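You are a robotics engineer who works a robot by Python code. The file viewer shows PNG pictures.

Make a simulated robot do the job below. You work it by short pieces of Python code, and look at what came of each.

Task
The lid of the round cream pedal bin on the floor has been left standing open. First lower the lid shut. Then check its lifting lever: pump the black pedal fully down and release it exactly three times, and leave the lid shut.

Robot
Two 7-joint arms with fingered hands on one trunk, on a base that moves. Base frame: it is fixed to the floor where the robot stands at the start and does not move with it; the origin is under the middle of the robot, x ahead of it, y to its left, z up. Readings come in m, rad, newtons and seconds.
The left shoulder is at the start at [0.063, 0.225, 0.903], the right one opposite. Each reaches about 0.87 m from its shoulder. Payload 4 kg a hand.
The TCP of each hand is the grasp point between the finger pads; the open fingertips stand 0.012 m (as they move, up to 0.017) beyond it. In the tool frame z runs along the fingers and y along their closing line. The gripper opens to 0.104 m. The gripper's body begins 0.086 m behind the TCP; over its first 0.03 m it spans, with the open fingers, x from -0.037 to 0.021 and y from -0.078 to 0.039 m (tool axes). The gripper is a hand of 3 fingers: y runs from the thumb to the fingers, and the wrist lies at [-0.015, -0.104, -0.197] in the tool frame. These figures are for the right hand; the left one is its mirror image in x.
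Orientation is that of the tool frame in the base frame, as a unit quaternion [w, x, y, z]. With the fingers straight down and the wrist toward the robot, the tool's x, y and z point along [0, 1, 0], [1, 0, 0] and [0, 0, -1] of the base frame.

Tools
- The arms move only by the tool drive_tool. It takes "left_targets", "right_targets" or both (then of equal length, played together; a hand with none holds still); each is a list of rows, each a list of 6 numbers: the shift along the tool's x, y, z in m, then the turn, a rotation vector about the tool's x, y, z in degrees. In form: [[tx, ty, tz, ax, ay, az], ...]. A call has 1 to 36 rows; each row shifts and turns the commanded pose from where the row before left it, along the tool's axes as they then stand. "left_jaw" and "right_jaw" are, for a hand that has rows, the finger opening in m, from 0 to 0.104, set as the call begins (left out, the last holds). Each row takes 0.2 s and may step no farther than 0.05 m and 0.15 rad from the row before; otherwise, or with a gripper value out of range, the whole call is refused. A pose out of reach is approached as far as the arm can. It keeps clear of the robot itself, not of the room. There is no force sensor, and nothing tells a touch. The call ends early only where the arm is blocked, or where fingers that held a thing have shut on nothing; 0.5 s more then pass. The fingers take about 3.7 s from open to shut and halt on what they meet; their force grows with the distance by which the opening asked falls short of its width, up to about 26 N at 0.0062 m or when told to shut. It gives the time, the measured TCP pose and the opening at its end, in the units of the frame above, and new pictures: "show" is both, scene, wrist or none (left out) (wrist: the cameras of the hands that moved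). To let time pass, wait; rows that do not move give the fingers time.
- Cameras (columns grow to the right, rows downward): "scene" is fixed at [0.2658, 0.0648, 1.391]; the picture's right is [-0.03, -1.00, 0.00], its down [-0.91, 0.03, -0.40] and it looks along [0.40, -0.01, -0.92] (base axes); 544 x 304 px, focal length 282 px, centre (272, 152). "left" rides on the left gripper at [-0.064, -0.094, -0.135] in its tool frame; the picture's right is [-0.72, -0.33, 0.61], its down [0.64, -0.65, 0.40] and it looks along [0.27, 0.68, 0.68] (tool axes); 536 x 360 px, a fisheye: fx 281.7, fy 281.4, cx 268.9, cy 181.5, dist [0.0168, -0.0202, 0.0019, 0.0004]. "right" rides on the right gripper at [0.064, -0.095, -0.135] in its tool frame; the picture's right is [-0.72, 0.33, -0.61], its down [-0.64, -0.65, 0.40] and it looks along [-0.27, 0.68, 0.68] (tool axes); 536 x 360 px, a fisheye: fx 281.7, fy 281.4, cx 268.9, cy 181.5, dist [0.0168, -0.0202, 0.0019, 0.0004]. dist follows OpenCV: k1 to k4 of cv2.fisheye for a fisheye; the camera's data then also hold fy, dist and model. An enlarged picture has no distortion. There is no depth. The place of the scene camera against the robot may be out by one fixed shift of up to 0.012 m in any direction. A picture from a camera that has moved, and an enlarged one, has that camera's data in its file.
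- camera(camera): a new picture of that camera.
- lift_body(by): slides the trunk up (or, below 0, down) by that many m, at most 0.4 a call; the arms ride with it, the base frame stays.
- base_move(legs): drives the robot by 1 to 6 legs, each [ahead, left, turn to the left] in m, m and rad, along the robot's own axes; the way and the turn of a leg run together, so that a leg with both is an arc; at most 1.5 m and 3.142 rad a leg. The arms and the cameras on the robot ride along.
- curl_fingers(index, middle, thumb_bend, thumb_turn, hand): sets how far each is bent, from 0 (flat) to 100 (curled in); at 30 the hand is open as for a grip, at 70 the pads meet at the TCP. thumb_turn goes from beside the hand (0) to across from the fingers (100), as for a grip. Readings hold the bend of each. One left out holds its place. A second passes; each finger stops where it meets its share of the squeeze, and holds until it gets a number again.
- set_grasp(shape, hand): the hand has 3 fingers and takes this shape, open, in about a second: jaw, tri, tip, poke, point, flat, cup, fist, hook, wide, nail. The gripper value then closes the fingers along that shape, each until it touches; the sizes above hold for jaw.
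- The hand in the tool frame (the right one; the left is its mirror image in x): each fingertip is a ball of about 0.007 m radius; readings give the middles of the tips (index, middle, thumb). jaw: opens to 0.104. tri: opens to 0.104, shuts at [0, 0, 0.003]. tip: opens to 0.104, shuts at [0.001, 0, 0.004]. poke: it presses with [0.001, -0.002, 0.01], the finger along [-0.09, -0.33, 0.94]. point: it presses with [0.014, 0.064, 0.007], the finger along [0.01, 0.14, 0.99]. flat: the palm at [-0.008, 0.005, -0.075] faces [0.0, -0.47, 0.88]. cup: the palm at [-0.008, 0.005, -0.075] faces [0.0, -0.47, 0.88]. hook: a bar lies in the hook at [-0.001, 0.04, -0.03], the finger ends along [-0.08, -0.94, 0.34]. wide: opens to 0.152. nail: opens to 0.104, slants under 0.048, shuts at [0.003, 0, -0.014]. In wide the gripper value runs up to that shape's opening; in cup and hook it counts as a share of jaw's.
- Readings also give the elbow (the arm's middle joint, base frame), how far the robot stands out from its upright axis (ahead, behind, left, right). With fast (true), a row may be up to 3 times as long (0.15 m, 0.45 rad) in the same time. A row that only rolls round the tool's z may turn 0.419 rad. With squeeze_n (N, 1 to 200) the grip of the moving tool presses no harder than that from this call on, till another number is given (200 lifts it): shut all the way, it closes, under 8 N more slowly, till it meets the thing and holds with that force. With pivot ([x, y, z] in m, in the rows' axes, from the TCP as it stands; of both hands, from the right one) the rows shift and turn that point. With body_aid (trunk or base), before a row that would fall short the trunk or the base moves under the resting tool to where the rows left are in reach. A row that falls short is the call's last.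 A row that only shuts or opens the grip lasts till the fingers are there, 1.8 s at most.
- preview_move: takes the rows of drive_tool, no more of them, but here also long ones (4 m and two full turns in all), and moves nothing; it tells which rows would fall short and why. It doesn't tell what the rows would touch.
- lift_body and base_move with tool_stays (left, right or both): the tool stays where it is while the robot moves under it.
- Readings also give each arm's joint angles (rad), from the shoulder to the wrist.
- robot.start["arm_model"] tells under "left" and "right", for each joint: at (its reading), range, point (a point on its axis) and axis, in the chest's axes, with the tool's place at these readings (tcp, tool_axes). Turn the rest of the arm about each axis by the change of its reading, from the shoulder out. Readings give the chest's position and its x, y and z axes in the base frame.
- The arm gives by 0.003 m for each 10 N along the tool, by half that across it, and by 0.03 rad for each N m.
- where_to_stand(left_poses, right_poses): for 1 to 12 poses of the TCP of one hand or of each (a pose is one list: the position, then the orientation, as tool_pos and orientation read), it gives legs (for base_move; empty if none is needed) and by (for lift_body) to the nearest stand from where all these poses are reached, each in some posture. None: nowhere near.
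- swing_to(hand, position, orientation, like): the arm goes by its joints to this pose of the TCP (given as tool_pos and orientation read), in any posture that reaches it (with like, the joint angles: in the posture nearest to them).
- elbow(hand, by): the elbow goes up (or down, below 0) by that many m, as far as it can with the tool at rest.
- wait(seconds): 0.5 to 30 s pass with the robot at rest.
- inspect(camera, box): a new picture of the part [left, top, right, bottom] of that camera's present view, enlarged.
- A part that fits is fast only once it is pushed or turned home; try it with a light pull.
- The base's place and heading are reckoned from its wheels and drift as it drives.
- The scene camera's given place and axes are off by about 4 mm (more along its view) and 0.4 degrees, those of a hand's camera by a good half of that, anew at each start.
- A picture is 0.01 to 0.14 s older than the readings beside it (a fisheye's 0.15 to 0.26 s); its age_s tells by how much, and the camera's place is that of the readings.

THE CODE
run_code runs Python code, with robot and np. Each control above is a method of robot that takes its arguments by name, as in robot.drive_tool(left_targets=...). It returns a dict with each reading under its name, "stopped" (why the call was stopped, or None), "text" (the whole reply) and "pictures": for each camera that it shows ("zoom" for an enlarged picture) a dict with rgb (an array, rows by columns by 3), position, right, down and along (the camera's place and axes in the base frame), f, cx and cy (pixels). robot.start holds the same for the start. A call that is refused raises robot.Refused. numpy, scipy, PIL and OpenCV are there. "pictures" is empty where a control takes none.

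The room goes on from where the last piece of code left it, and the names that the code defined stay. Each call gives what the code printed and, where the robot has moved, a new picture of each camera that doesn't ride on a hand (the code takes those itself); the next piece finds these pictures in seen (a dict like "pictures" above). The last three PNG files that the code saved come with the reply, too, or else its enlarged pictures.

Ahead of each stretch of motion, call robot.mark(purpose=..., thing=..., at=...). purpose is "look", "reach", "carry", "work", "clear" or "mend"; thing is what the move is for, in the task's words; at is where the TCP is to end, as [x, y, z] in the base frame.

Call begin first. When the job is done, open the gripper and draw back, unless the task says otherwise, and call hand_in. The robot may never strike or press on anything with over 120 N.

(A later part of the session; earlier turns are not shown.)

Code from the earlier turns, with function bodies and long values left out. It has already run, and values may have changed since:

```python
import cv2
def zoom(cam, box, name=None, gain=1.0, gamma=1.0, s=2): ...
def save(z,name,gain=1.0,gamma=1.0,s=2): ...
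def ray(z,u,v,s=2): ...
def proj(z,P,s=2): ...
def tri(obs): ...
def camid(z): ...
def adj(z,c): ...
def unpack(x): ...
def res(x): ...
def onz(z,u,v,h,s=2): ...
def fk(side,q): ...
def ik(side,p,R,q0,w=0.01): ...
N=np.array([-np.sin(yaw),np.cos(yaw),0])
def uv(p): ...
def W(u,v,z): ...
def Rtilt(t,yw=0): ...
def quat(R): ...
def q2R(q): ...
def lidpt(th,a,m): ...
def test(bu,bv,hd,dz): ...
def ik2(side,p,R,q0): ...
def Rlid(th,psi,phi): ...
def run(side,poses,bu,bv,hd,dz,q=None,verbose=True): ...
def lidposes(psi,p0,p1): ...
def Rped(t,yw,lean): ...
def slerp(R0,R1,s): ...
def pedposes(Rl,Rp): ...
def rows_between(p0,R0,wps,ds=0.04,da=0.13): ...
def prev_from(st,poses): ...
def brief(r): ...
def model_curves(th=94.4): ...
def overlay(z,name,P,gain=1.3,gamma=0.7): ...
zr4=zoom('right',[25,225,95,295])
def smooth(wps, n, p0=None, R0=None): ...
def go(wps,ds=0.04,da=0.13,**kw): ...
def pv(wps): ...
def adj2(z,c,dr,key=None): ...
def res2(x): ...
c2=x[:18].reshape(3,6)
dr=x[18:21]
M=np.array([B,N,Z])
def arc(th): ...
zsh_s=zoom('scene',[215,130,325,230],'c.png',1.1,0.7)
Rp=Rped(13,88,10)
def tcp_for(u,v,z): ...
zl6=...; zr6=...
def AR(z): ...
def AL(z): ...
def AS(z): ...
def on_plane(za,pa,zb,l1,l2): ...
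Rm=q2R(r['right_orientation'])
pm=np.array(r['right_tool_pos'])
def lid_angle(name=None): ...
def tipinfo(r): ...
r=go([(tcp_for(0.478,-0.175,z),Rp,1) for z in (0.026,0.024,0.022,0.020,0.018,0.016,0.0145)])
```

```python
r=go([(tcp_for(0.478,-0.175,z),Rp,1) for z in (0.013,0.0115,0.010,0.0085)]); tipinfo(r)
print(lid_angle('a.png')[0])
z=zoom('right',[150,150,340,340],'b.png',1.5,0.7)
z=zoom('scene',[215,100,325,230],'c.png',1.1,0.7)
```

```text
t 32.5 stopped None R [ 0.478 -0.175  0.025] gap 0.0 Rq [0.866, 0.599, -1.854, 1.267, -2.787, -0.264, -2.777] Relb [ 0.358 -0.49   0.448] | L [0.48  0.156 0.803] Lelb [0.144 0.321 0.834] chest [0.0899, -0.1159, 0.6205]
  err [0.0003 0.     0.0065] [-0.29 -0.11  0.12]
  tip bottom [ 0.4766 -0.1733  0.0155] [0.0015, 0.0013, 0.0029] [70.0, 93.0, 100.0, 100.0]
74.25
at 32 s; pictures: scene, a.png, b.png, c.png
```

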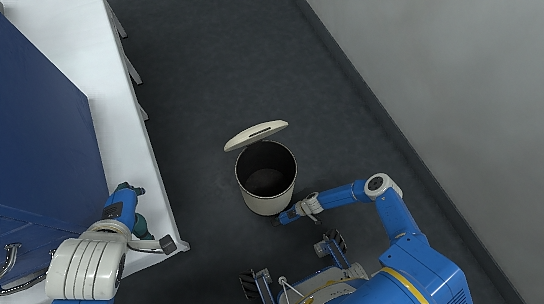

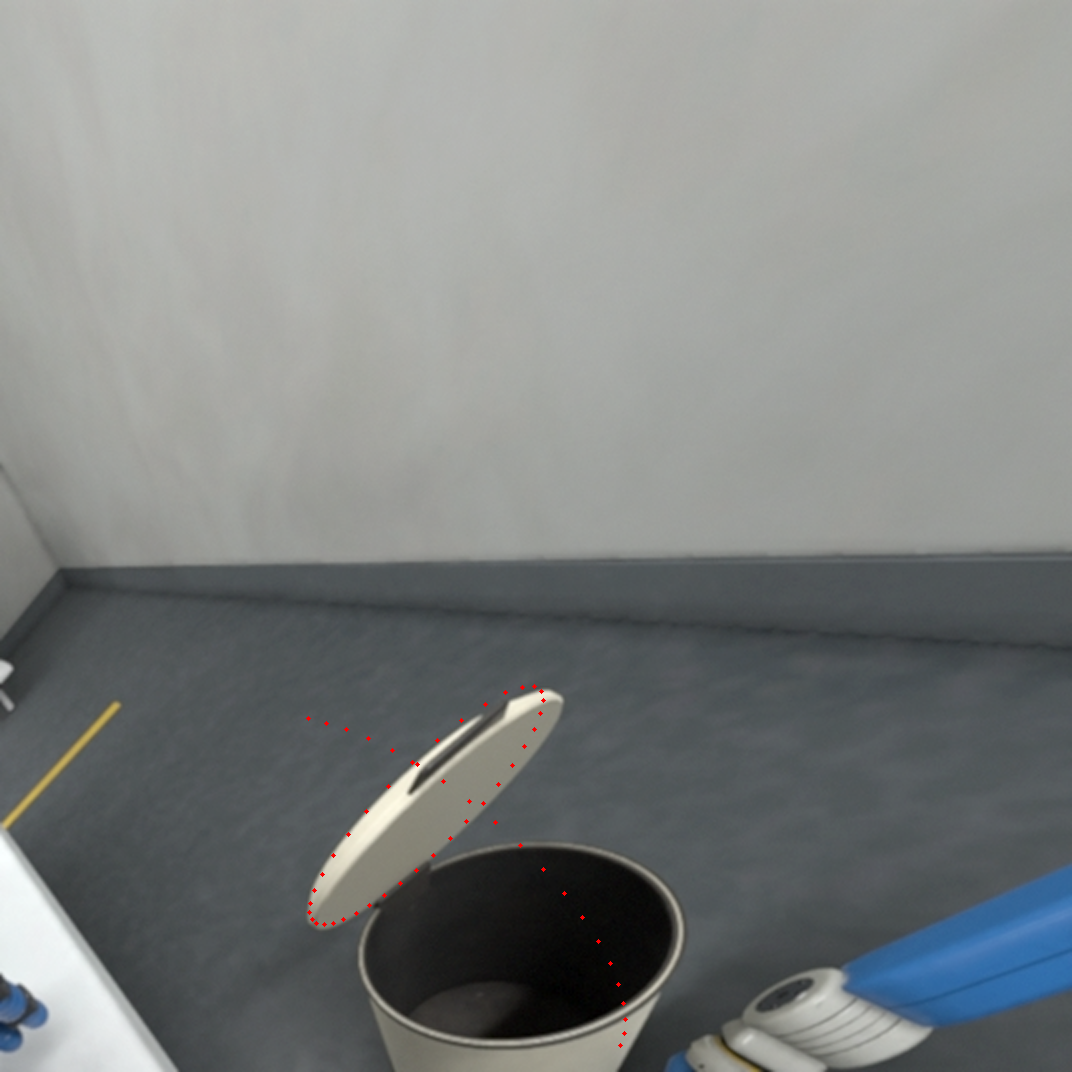

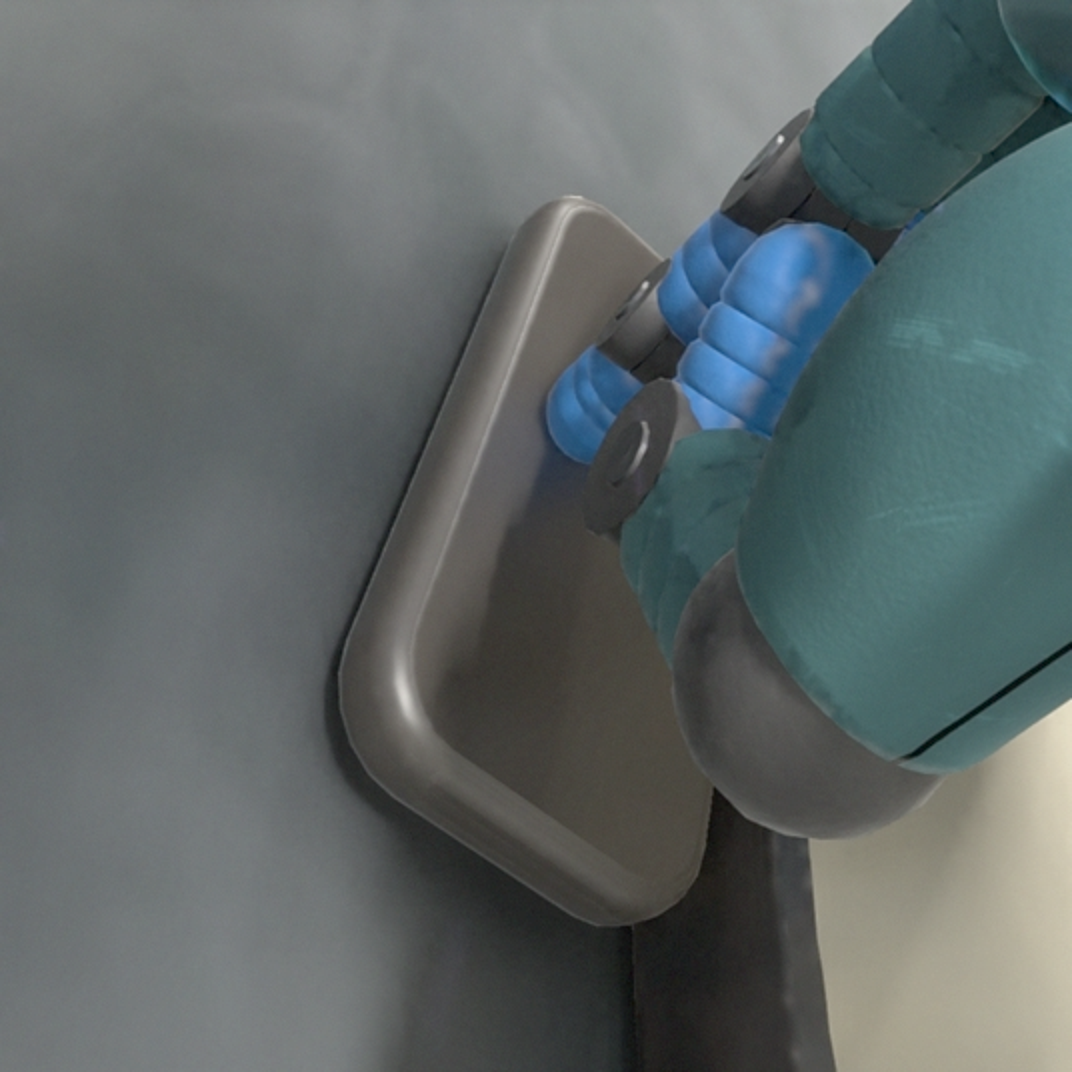

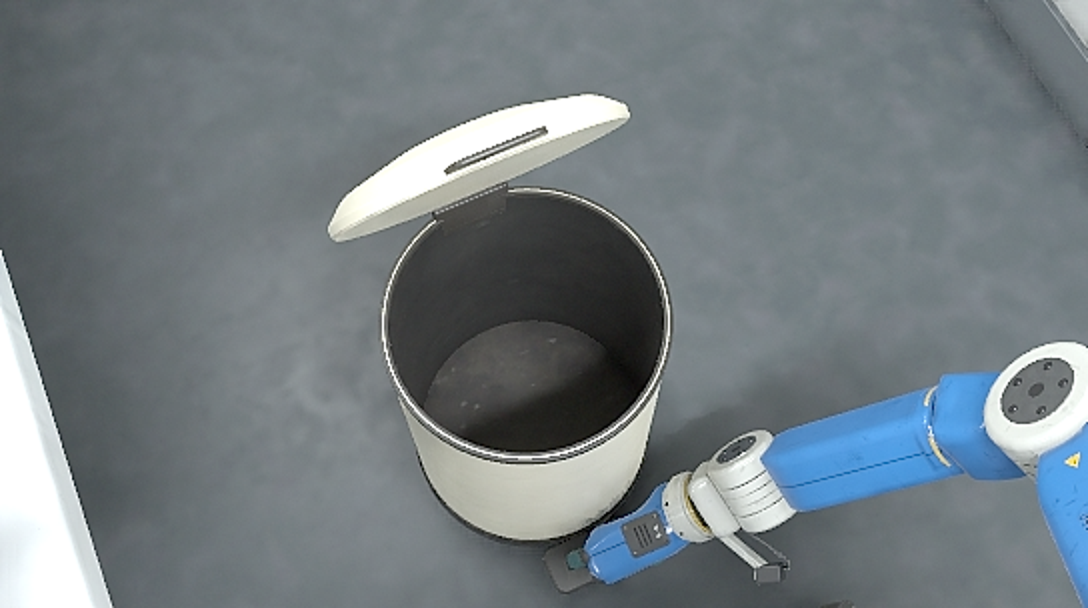

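```python
zprev=z
r=go([(tcp_for(0.478,-0.175,z),Rp,1) for z in (0.007,0.0055)]); tipinfo(r)
print(lid_angle()[0])
z=zoom('right',[150,150,340,340],'b.png',1.5,0.7)
zfull=zoom('scene',[215,100,325,230],'c.png',1.1,0.7)
```

```text
t 33.3 stopped None R [ 0.478 -0.175  0.025] gap 0.0 Rq [0.864, 0.597, -1.854, 1.262, -2.787, -0.269, -2.777] Relb [ 0.358 -0.49   0.448] | L [0.479 0.157 0.802] Lelb [0.144 0.321 0.834] chest [0.0895, -0.1161, 0.6204]
  err [0.0004 0.0001 0.0094] [-0.54 -0.03  0.04]
  tip bottom [ 0.4766 -0.1732  0.0154] [0.0015, 0.0013, 0.0029] [70.0, 93.0, 100.0, 100.0]
74.25
at 33 s; pictures: scene, b.png, c.png
```

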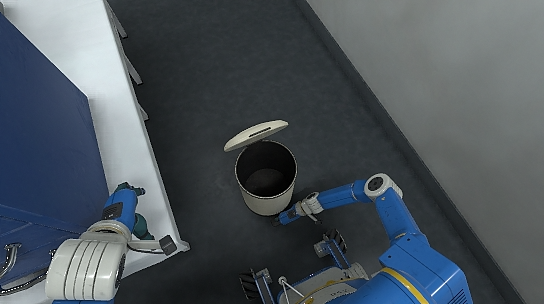

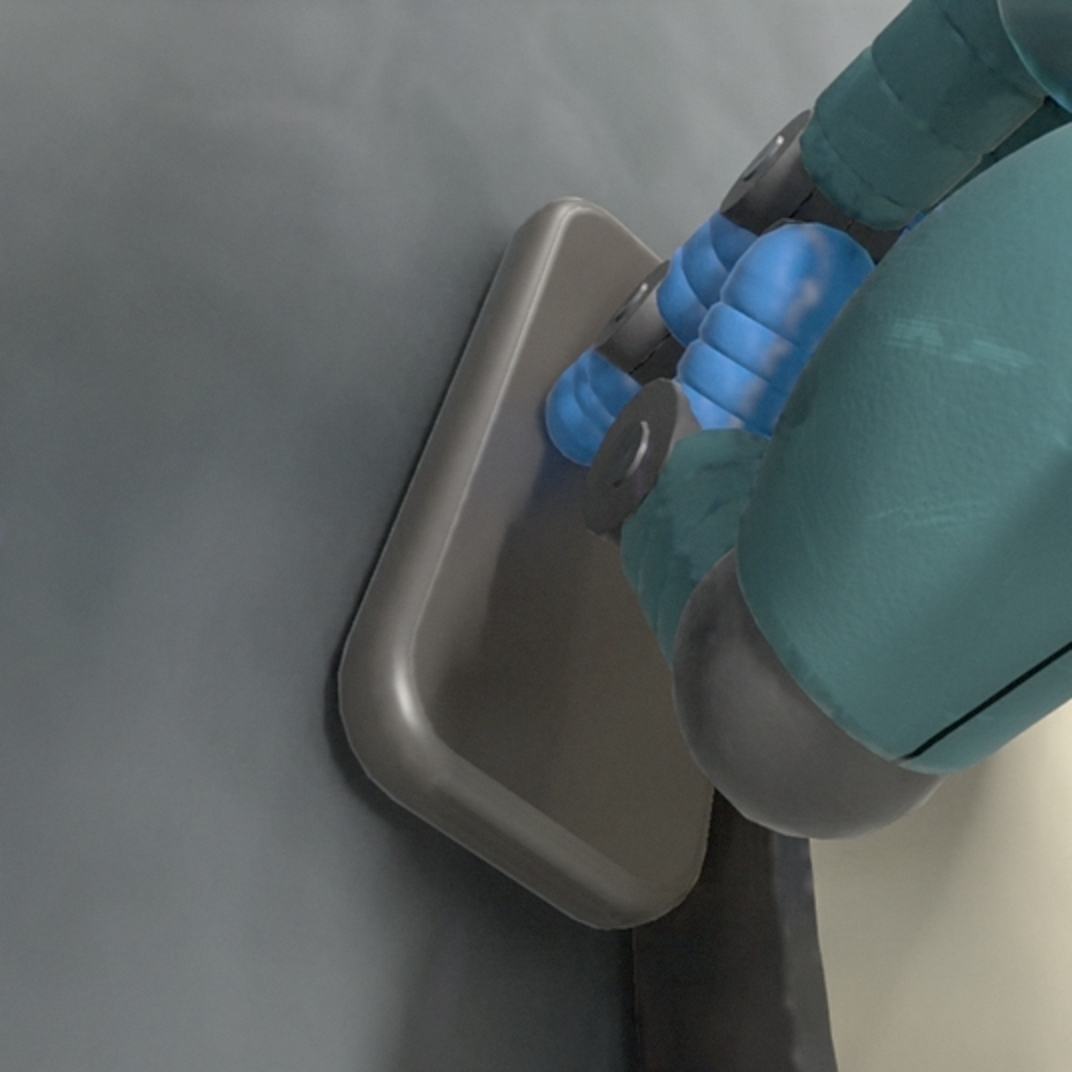

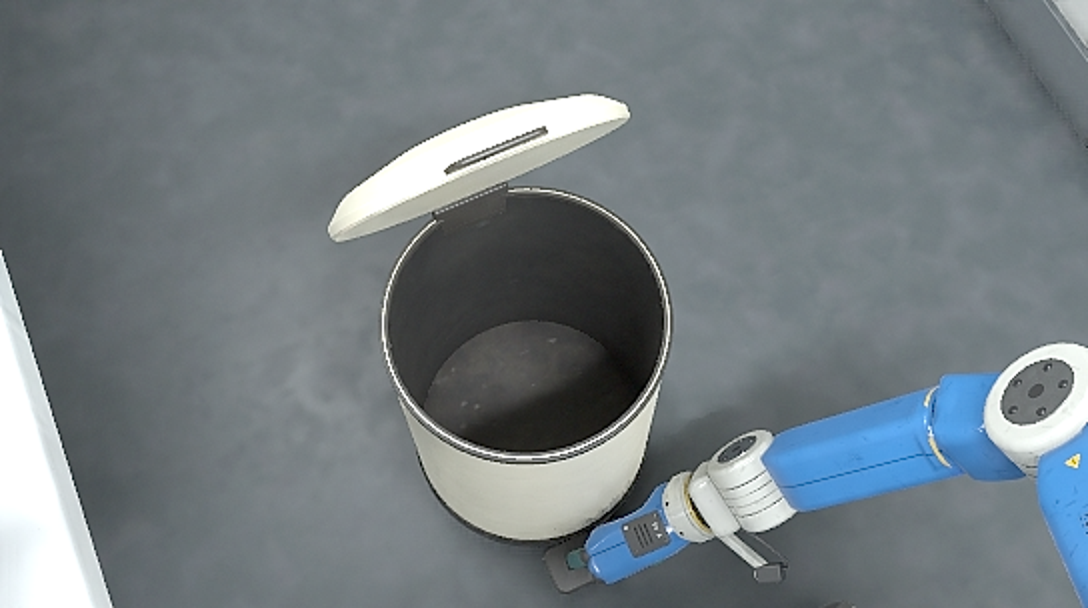

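```python
UP=(0.011,0.016,0.021,0.025,0.029,0.032,0.035,0.038,0.042,0.047,0.052)
robot.mark(purpose='work',thing='black pedal',at=[float(x) for x in tcp_for(0.478,-0.175,0.052)])
r=go([(tcp_for(0.478,-0.175,z),Rp,1) for z in UP]); tipinfo(r)
print(lid_angle('a.png')[0])
z=zoom('right',[150,170,330,350],'b.png',1.5,0.7)
z2=zoom('scene',[215,130,325,230],'c.png',1.1,0.7)
```

```text
t 36.1 stopped None R [ 0.478 -0.177  0.063] gap 0.0 Rq [0.93, 0.686, -1.852, 1.44, -2.775, -0.178, -2.761] Relb [ 0.367 -0.511  0.476] | L [0.481 0.155 0.802] Lelb [0.144 0.321 0.834] chest [0.0914, -0.1154, 0.6211]
  err [ 0.0007 -0.0015  0.0008] [-0.06 -0.08  0.22]
  tip bottom [ 0.4769 -0.1749  0.0533] [0.0015, 0.0013, 0.0029] [71.0, 93.0, 100.0, 100.0]
2.75
at 36 s; pictures: scene, a.png, b.png, c.png
```

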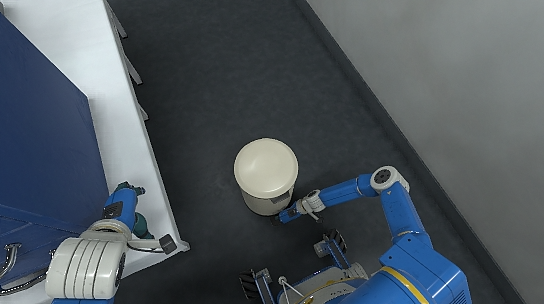

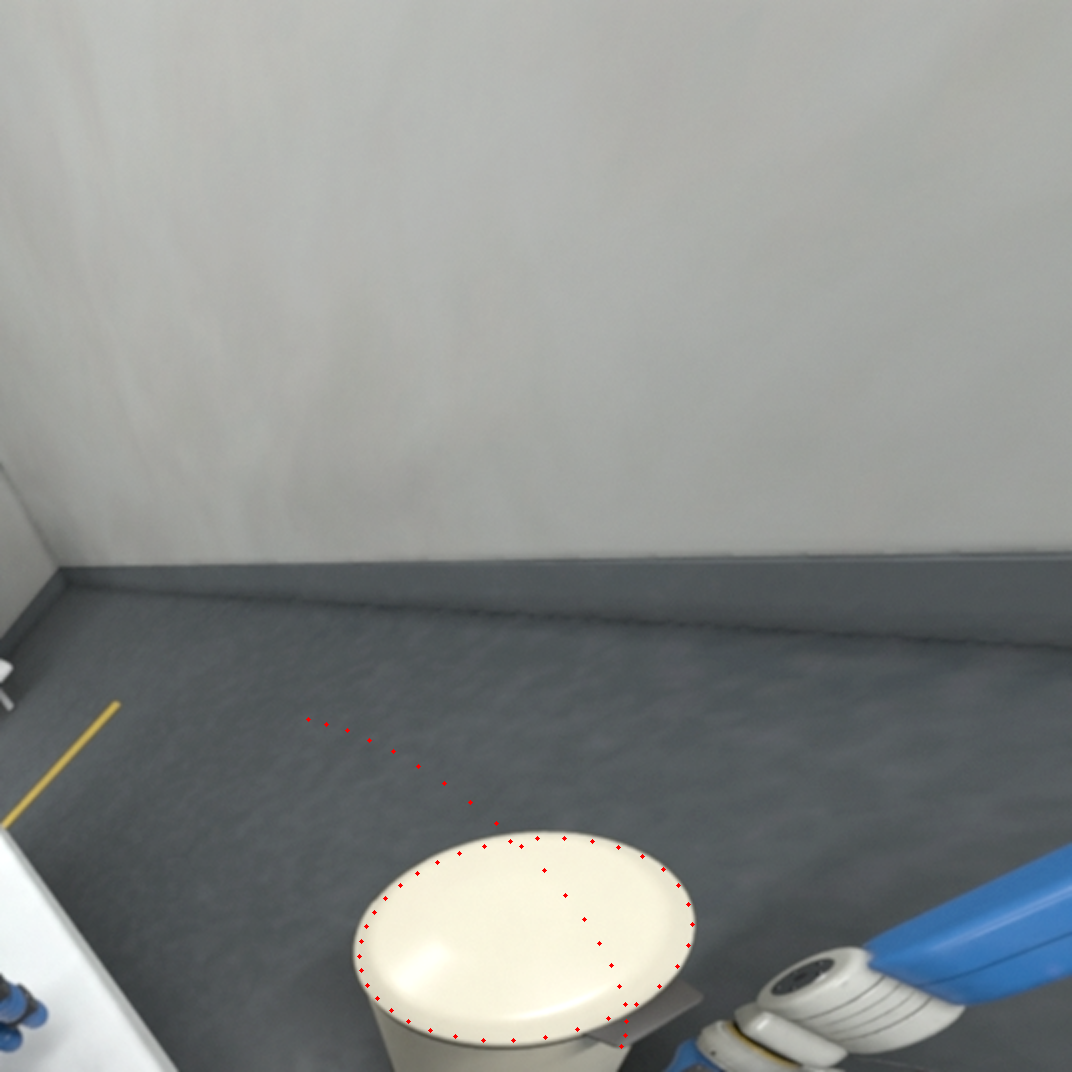

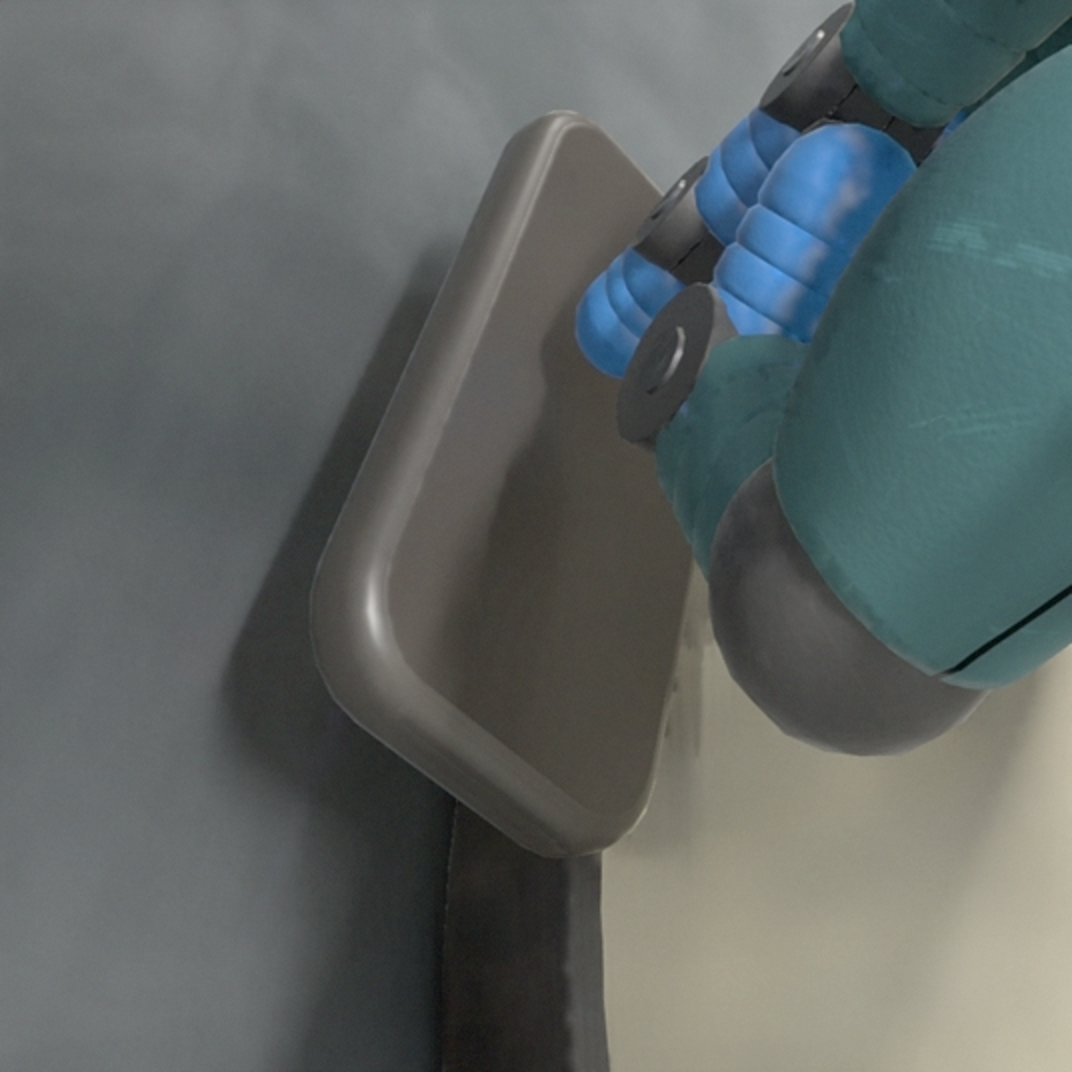

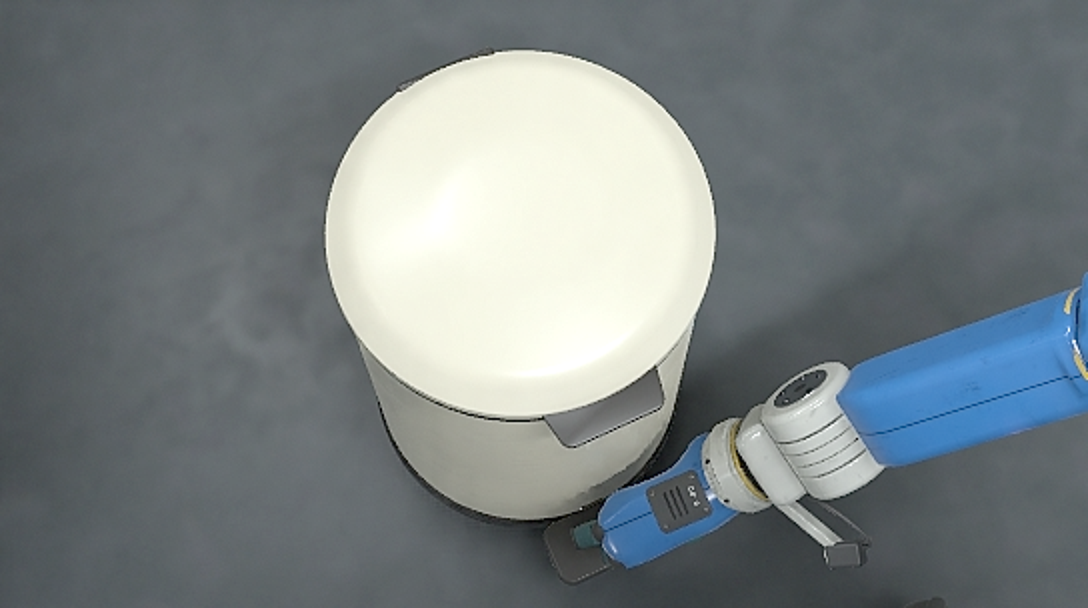

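```python
DOWN=(0.047,0.042,0.038,0.034,0.030,0.026,0.0225,0.0195,0.0168,0.0143,0.012,0.0095,0.007)
robot.mark(purpose='work',thing='black pedal',at=[float(x) for x in tcp_for(0.478,-0.175,0.007)])
r=go([(tcp_for(0.478,-0.175,z),Rp,1) for z in DOWN]); tipinfo(r)
print(lid_angle()[0])
z=zoom('right',[150,150,340,340],'b.png',1.5,0.7)
z2=zoom('scene',[215,100,325,230],'c.png',1.1,0.7)
```

```text
t 39.2 stopped None R [ 0.478 -0.174  0.026] gap 0.0 Rq [0.867, 0.592, -1.854, 1.262, -2.789, -0.267, -2.777] Relb [ 0.356 -0.489  0.45 ] | L [0.48  0.156 0.804] Lelb [0.144 0.321 0.834] chest [0.0898, -0.1168, 0.6205]
  err [0.001  0.0018 0.0085] [-0.66 -0.14 -0.21]
  tip bottom [ 0.4773 -0.1716  0.016 ] [0.0015, 0.0013, 0.0029] [71.0, 93.0, 100.0, 100.0]
74.5
at 39 s; pictures: scene, b.png, c.png
```

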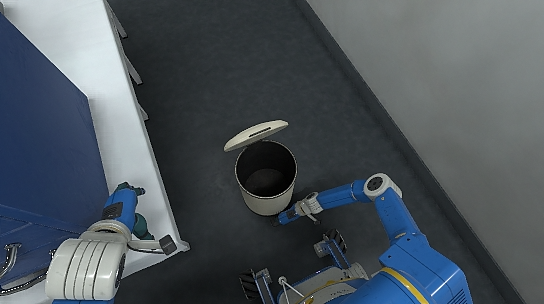

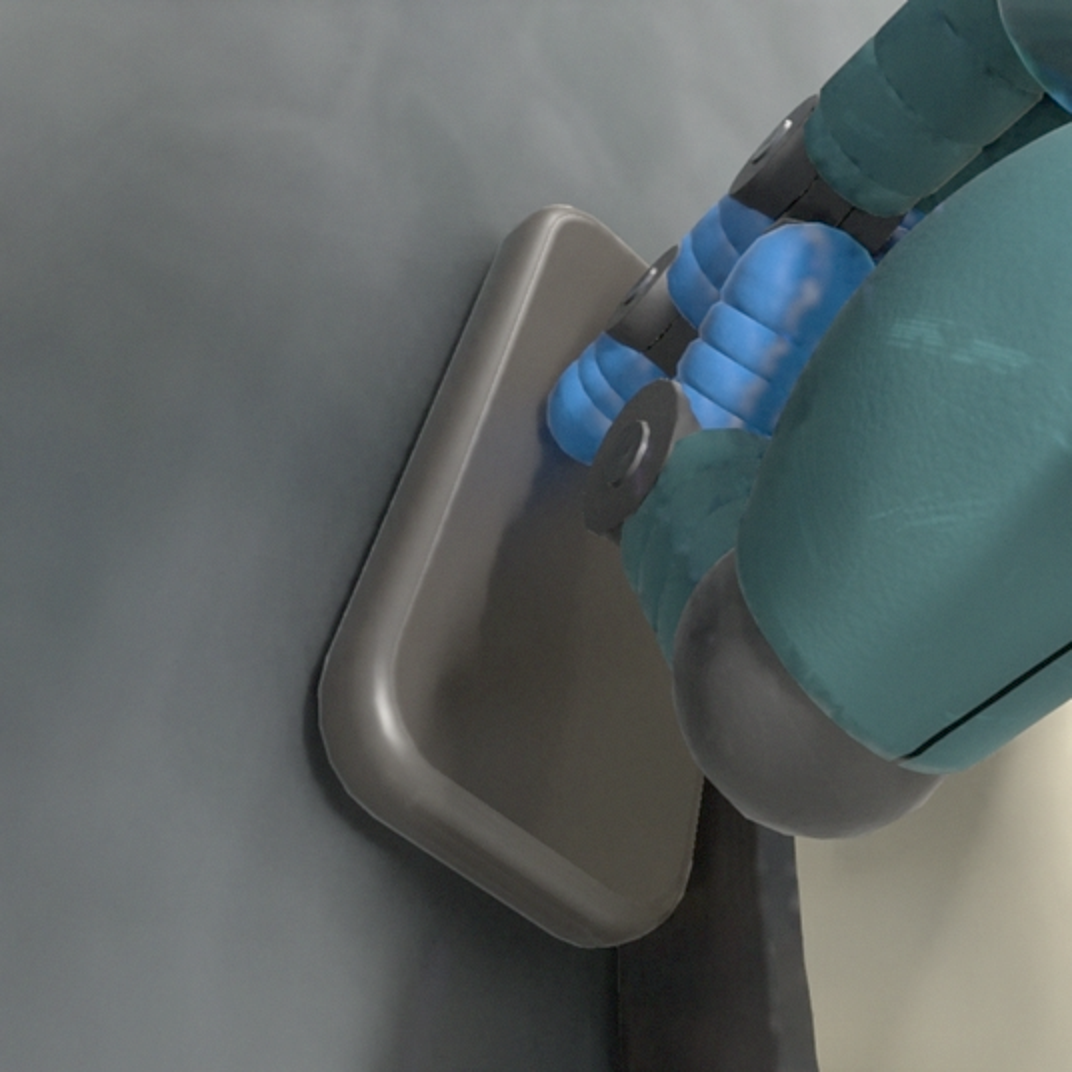

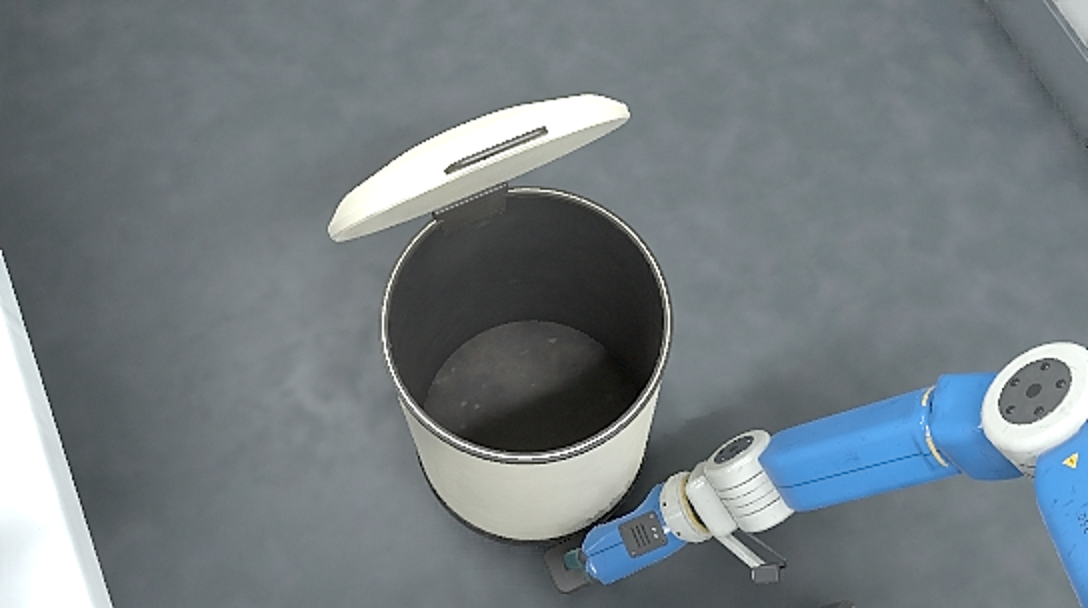

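```python
robot.mark(purpose='work',thing='black pedal',at=[float(x) for x in tcp_for(0.478,-0.175,0.052)])
r=go([(tcp_for(0.478,-0.175,z),Rp,1) for z in UP]); t=tipinfo(r)
th=lid_angle()[0]; print(th)
z2=zoom('scene',[215,130,325,230],'a.png',1.1,0.7)
if th<3.6 and t[2]>0.049 and r['stopped'] is None:
    robot.mark(purpose='work',thing='black pedal',at=[float(x) for x in tcp_for(0.478,-0.175,0.007)])
    r=go([(tcp_for(0.478,-0.175,z),Rp,1) for z in DOWN]); tipinfo(r)
    print(lid_angle()[0])
    z=zoom('right',[150,150,340,340],'b.png',1.5,0.7)
    z2=zoom('scene',[215,100,325,230],'c.png',1.1,0.7)
```

```text
t 42.0 stopped None R [ 0.478 -0.176  0.061] gap 0.0 Rq [0.93, 0.686, -1.854, 1.442, -2.779, -0.178, -2.763] Relb [ 0.364 -0.511  0.475] | L [0.48  0.156 0.802] Lelb [0.144 0.321 0.834] chest [0.0895, -0.1162, 0.6215]
  err [ 0.0006 -0.0008 -0.0008] [ 0.04 -0.03 -0.01]
  tip bottom [ 0.4752 -0.1773  0.0523] [0.0029, -0.0016, 0.0013] [71.0, 93.0, 100.0, 100.0]
3.75
at 42 s; pictures: scene, a.png
```

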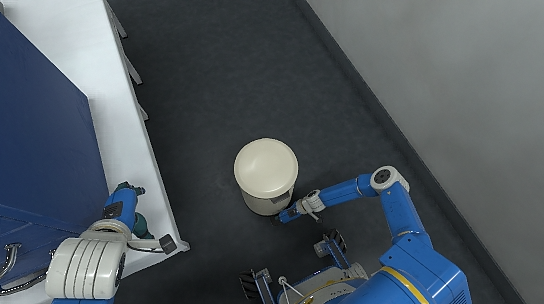

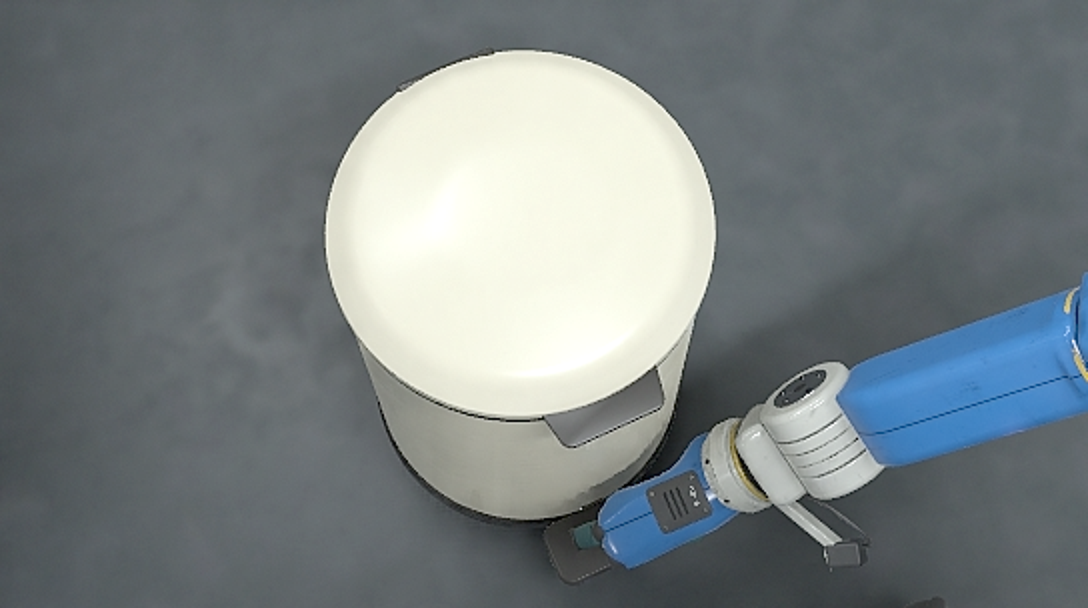

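```python
def tabshift(a,b):
    f=lambda z: z['rgb'][175:232,262:338].astype(np.float32).mean(2)
    return np.round(cv2.phaseCorrelate(f(a),f(b))[0],2)
print('tab shift against shut picture, px',tabshift(zsh_s,z2))
robot.mark(purpose='work',thing='black pedal',at=[float(x) for x in tcp_for(0.478,-0.175,0.007)])
r=go([(tcp_for(0.478,-0.175,z),Rp,1) for z in DOWN]); tipinfo(r)
print(lid_angle()[0])
z=zoom('right',[150,150,340,340],'b.png',1.5,0.7)
z2=zoom('scene',[215,100,325,230],'c.png',1.1,0.7)
pe=W(0.44,-0.235,0.19)
out=[(tcp_for(0.478,-0.175,z),Rp,1) for z in UP]
away=smooth(([W(0.468,-0.18,0.12),pe],Rp),6,p0=out[-1][0])
print(pv(out+away))
```

```text
tab shift against shut picture, px [-0.08 -0.07]
t 45.0 stopped None R [ 0.478 -0.176  0.026] gap 0.0 Rq [0.866, 0.599, -1.854, 1.265, -2.791, -0.265, -2.779] Relb [ 0.355 -0.49   0.446] | L [0.479 0.157 0.803] Lelb [0.144 0.321 0.834] chest [0.0888, -0.116, 0.6214]
  err [ 0.0008 -0.0004  0.0088] [-0.3  -0.2  -0.14]
  tip bottom [ 0.4769 -0.1743  0.0156] [0.0017, 0.0006, 0.0034] [71.0, 93.0, 100.0, 100.0]
74.5
every row is in reach
right fingertips at the last pose, as now bent (base frame): [[0.496, -0.05, 0.187], [0.503, -0.064, 0.236], [0.49, -0.067, 0.228]]
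at 45 s; pictures: scene, b.png, c.png
```

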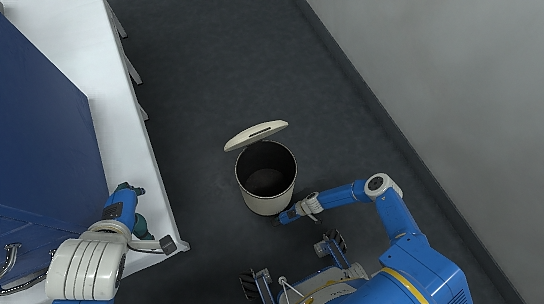

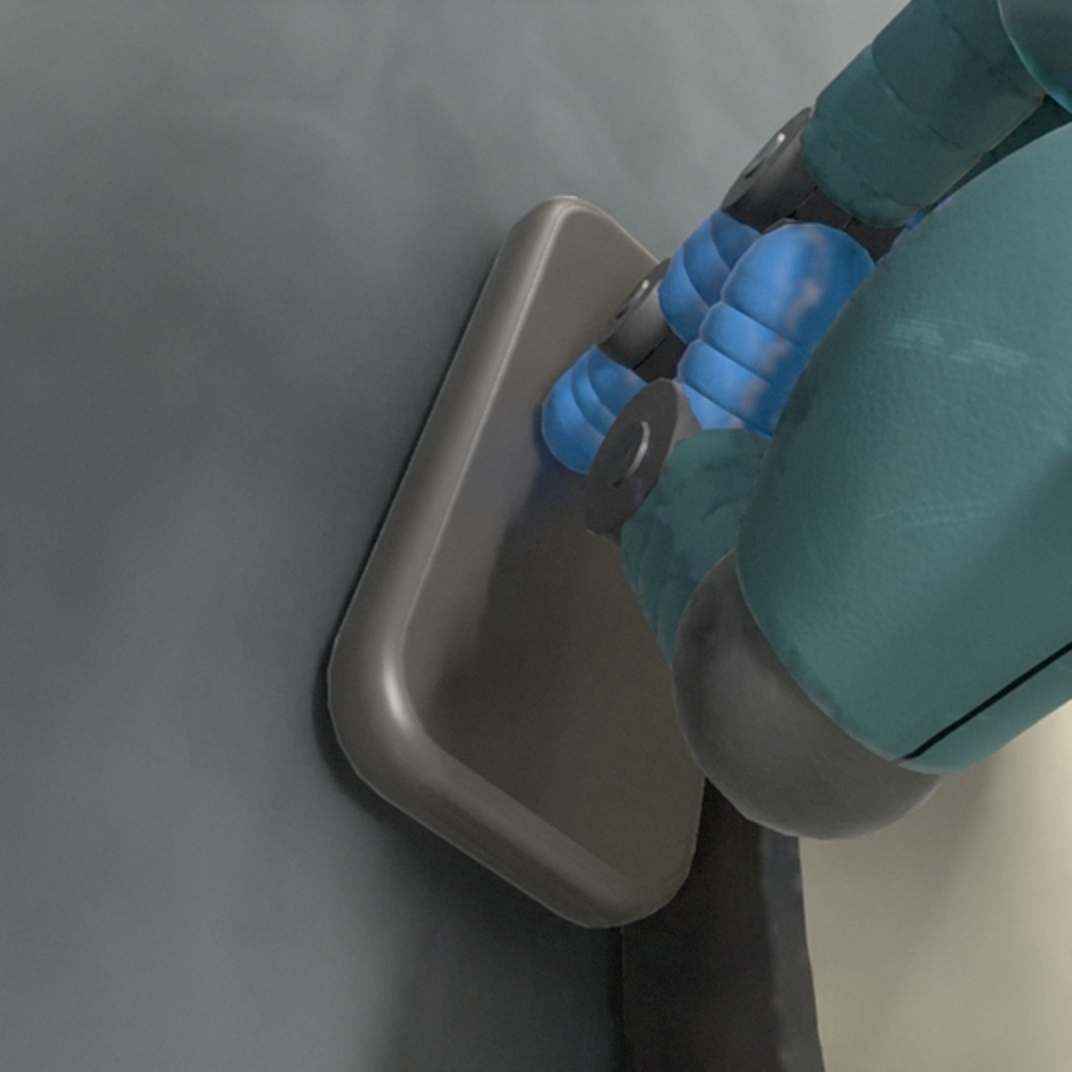

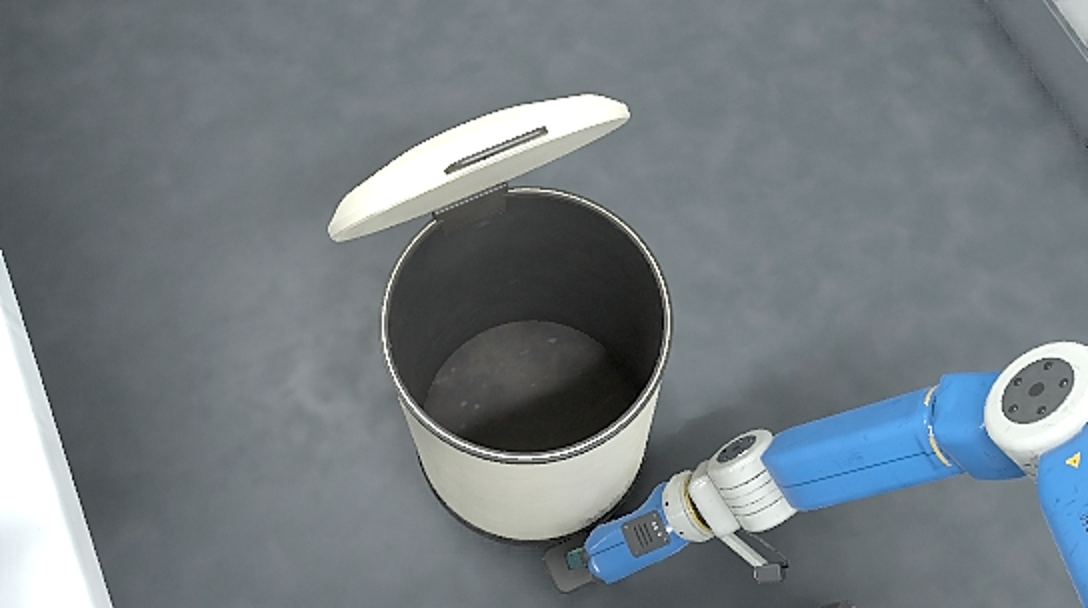

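```python
pe=W(0.425,-0.275,0.22)
away=smooth(([W(0.465,-0.185,0.125),pe],Rp),7,p0=out[-1][0])
t=pv(out+away); print(t)
robot.mark(purpose='work',thing='black pedal',at=[float(x) for x in out[-1][0]])
r=go(out)
if t.startswith('every'):
    robot.mark(purpose='clear',thing='black pedal',at=[float(x) for x in pe])
    r=go(away)
    if r['stopped'] is None:
        r=robot.set_grasp(shape='jaw',hand='right'); brief(r)
z2=zoom('scene',[215,130,325,230],'a.png',1.1,0.7); print(tabshift(zsh_s,z2))
z=zoom('left',[425,60,536,245],'b.png',1.1,0.8)
save(robot.camera(camera='right')['pictures']['right'],'c.png',1.3,0.7)
```

```text
every row is in reach
right fingertips at the last pose, as now bent (base frame): [[0.497, -0.093, 0.217], [0.505, -0.106, 0.266], [0.491, -0.109, 0.258]]
t 47.6 stopped None R [ 0.478 -0.178  0.063] gap 0.0 Rq [0.932, 0.688, -1.854, 1.442, -2.779, -0.178, -2.761] Relb [ 0.363 -0.513  0.475] | L [0.48  0.155 0.802] Lelb [0.144 0.321 0.834] chest [0.0909, -0.1159, 0.6202]
  err [ 0.0007 -0.0023  0.0012] [ 0.1  -0.28  0.18]
t 49.4 stopped None R [ 0.427 -0.276  0.221] gap 0.0 Rq [1.218, 1.251, -2.018, 2.079, -2.794, -0.141, -2.728] Relb [ 0.319 -0.621  0.626] | L [0.48  0.155 0.802] Lelb [0.144 0.321 0.834] chest [0.0911, -0.1162, 0.6202]
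  err [ 0.0016 -0.0013  0.0007] [-0.04 -0.18  0.09]
t 50.3 stopped None R [ 0.426 -0.277  0.22 ] gap 0.0974 Rq [1.218, 1.25, -2.018, 2.079, -2.794, -0.14, -2.728] Relb [ 0.316 -0.621  0.624] | L [0.48  0.155 0.802] Lelb [0.144 0.321 0.834] chest [0.091, -0.1163, 0.6203]
[-0.07 -0.03]
at 50 s; pictures: scene, a.png, b.png, c.png
```

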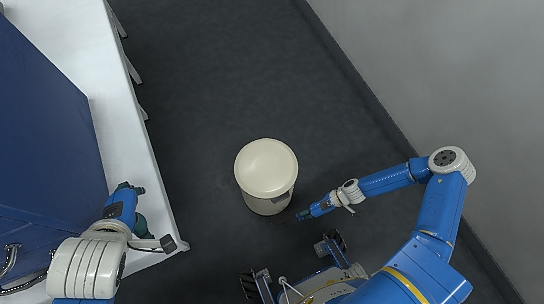

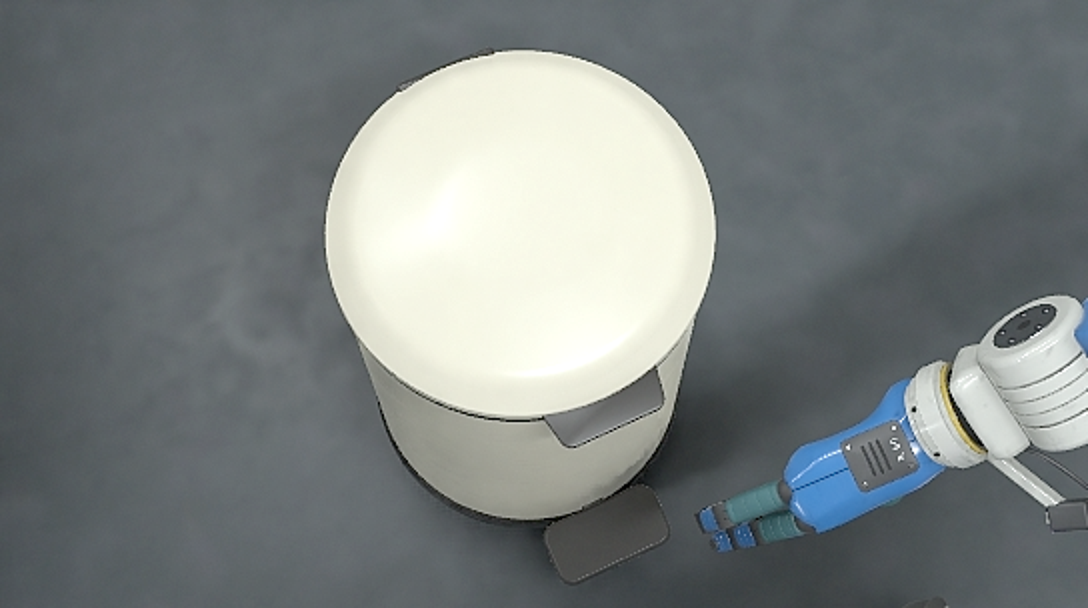

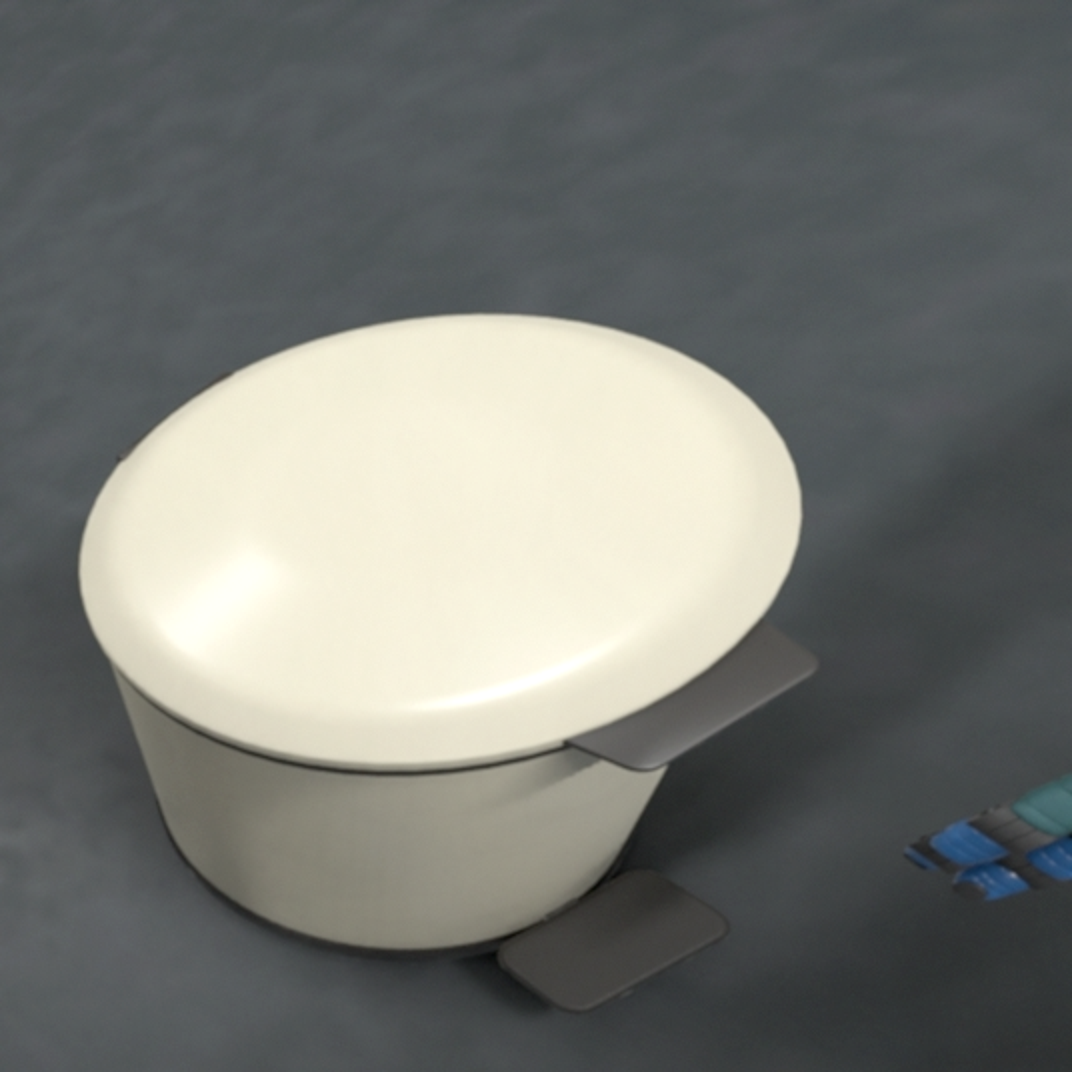

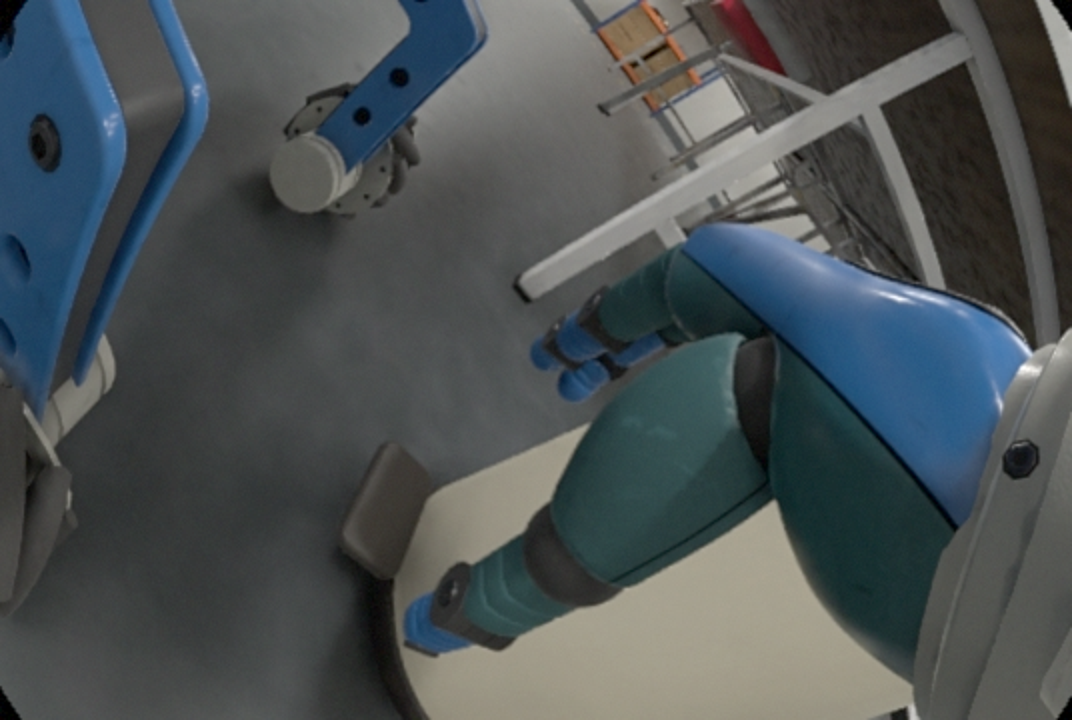

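Request:
hand_in()

```text
Handed in.
```

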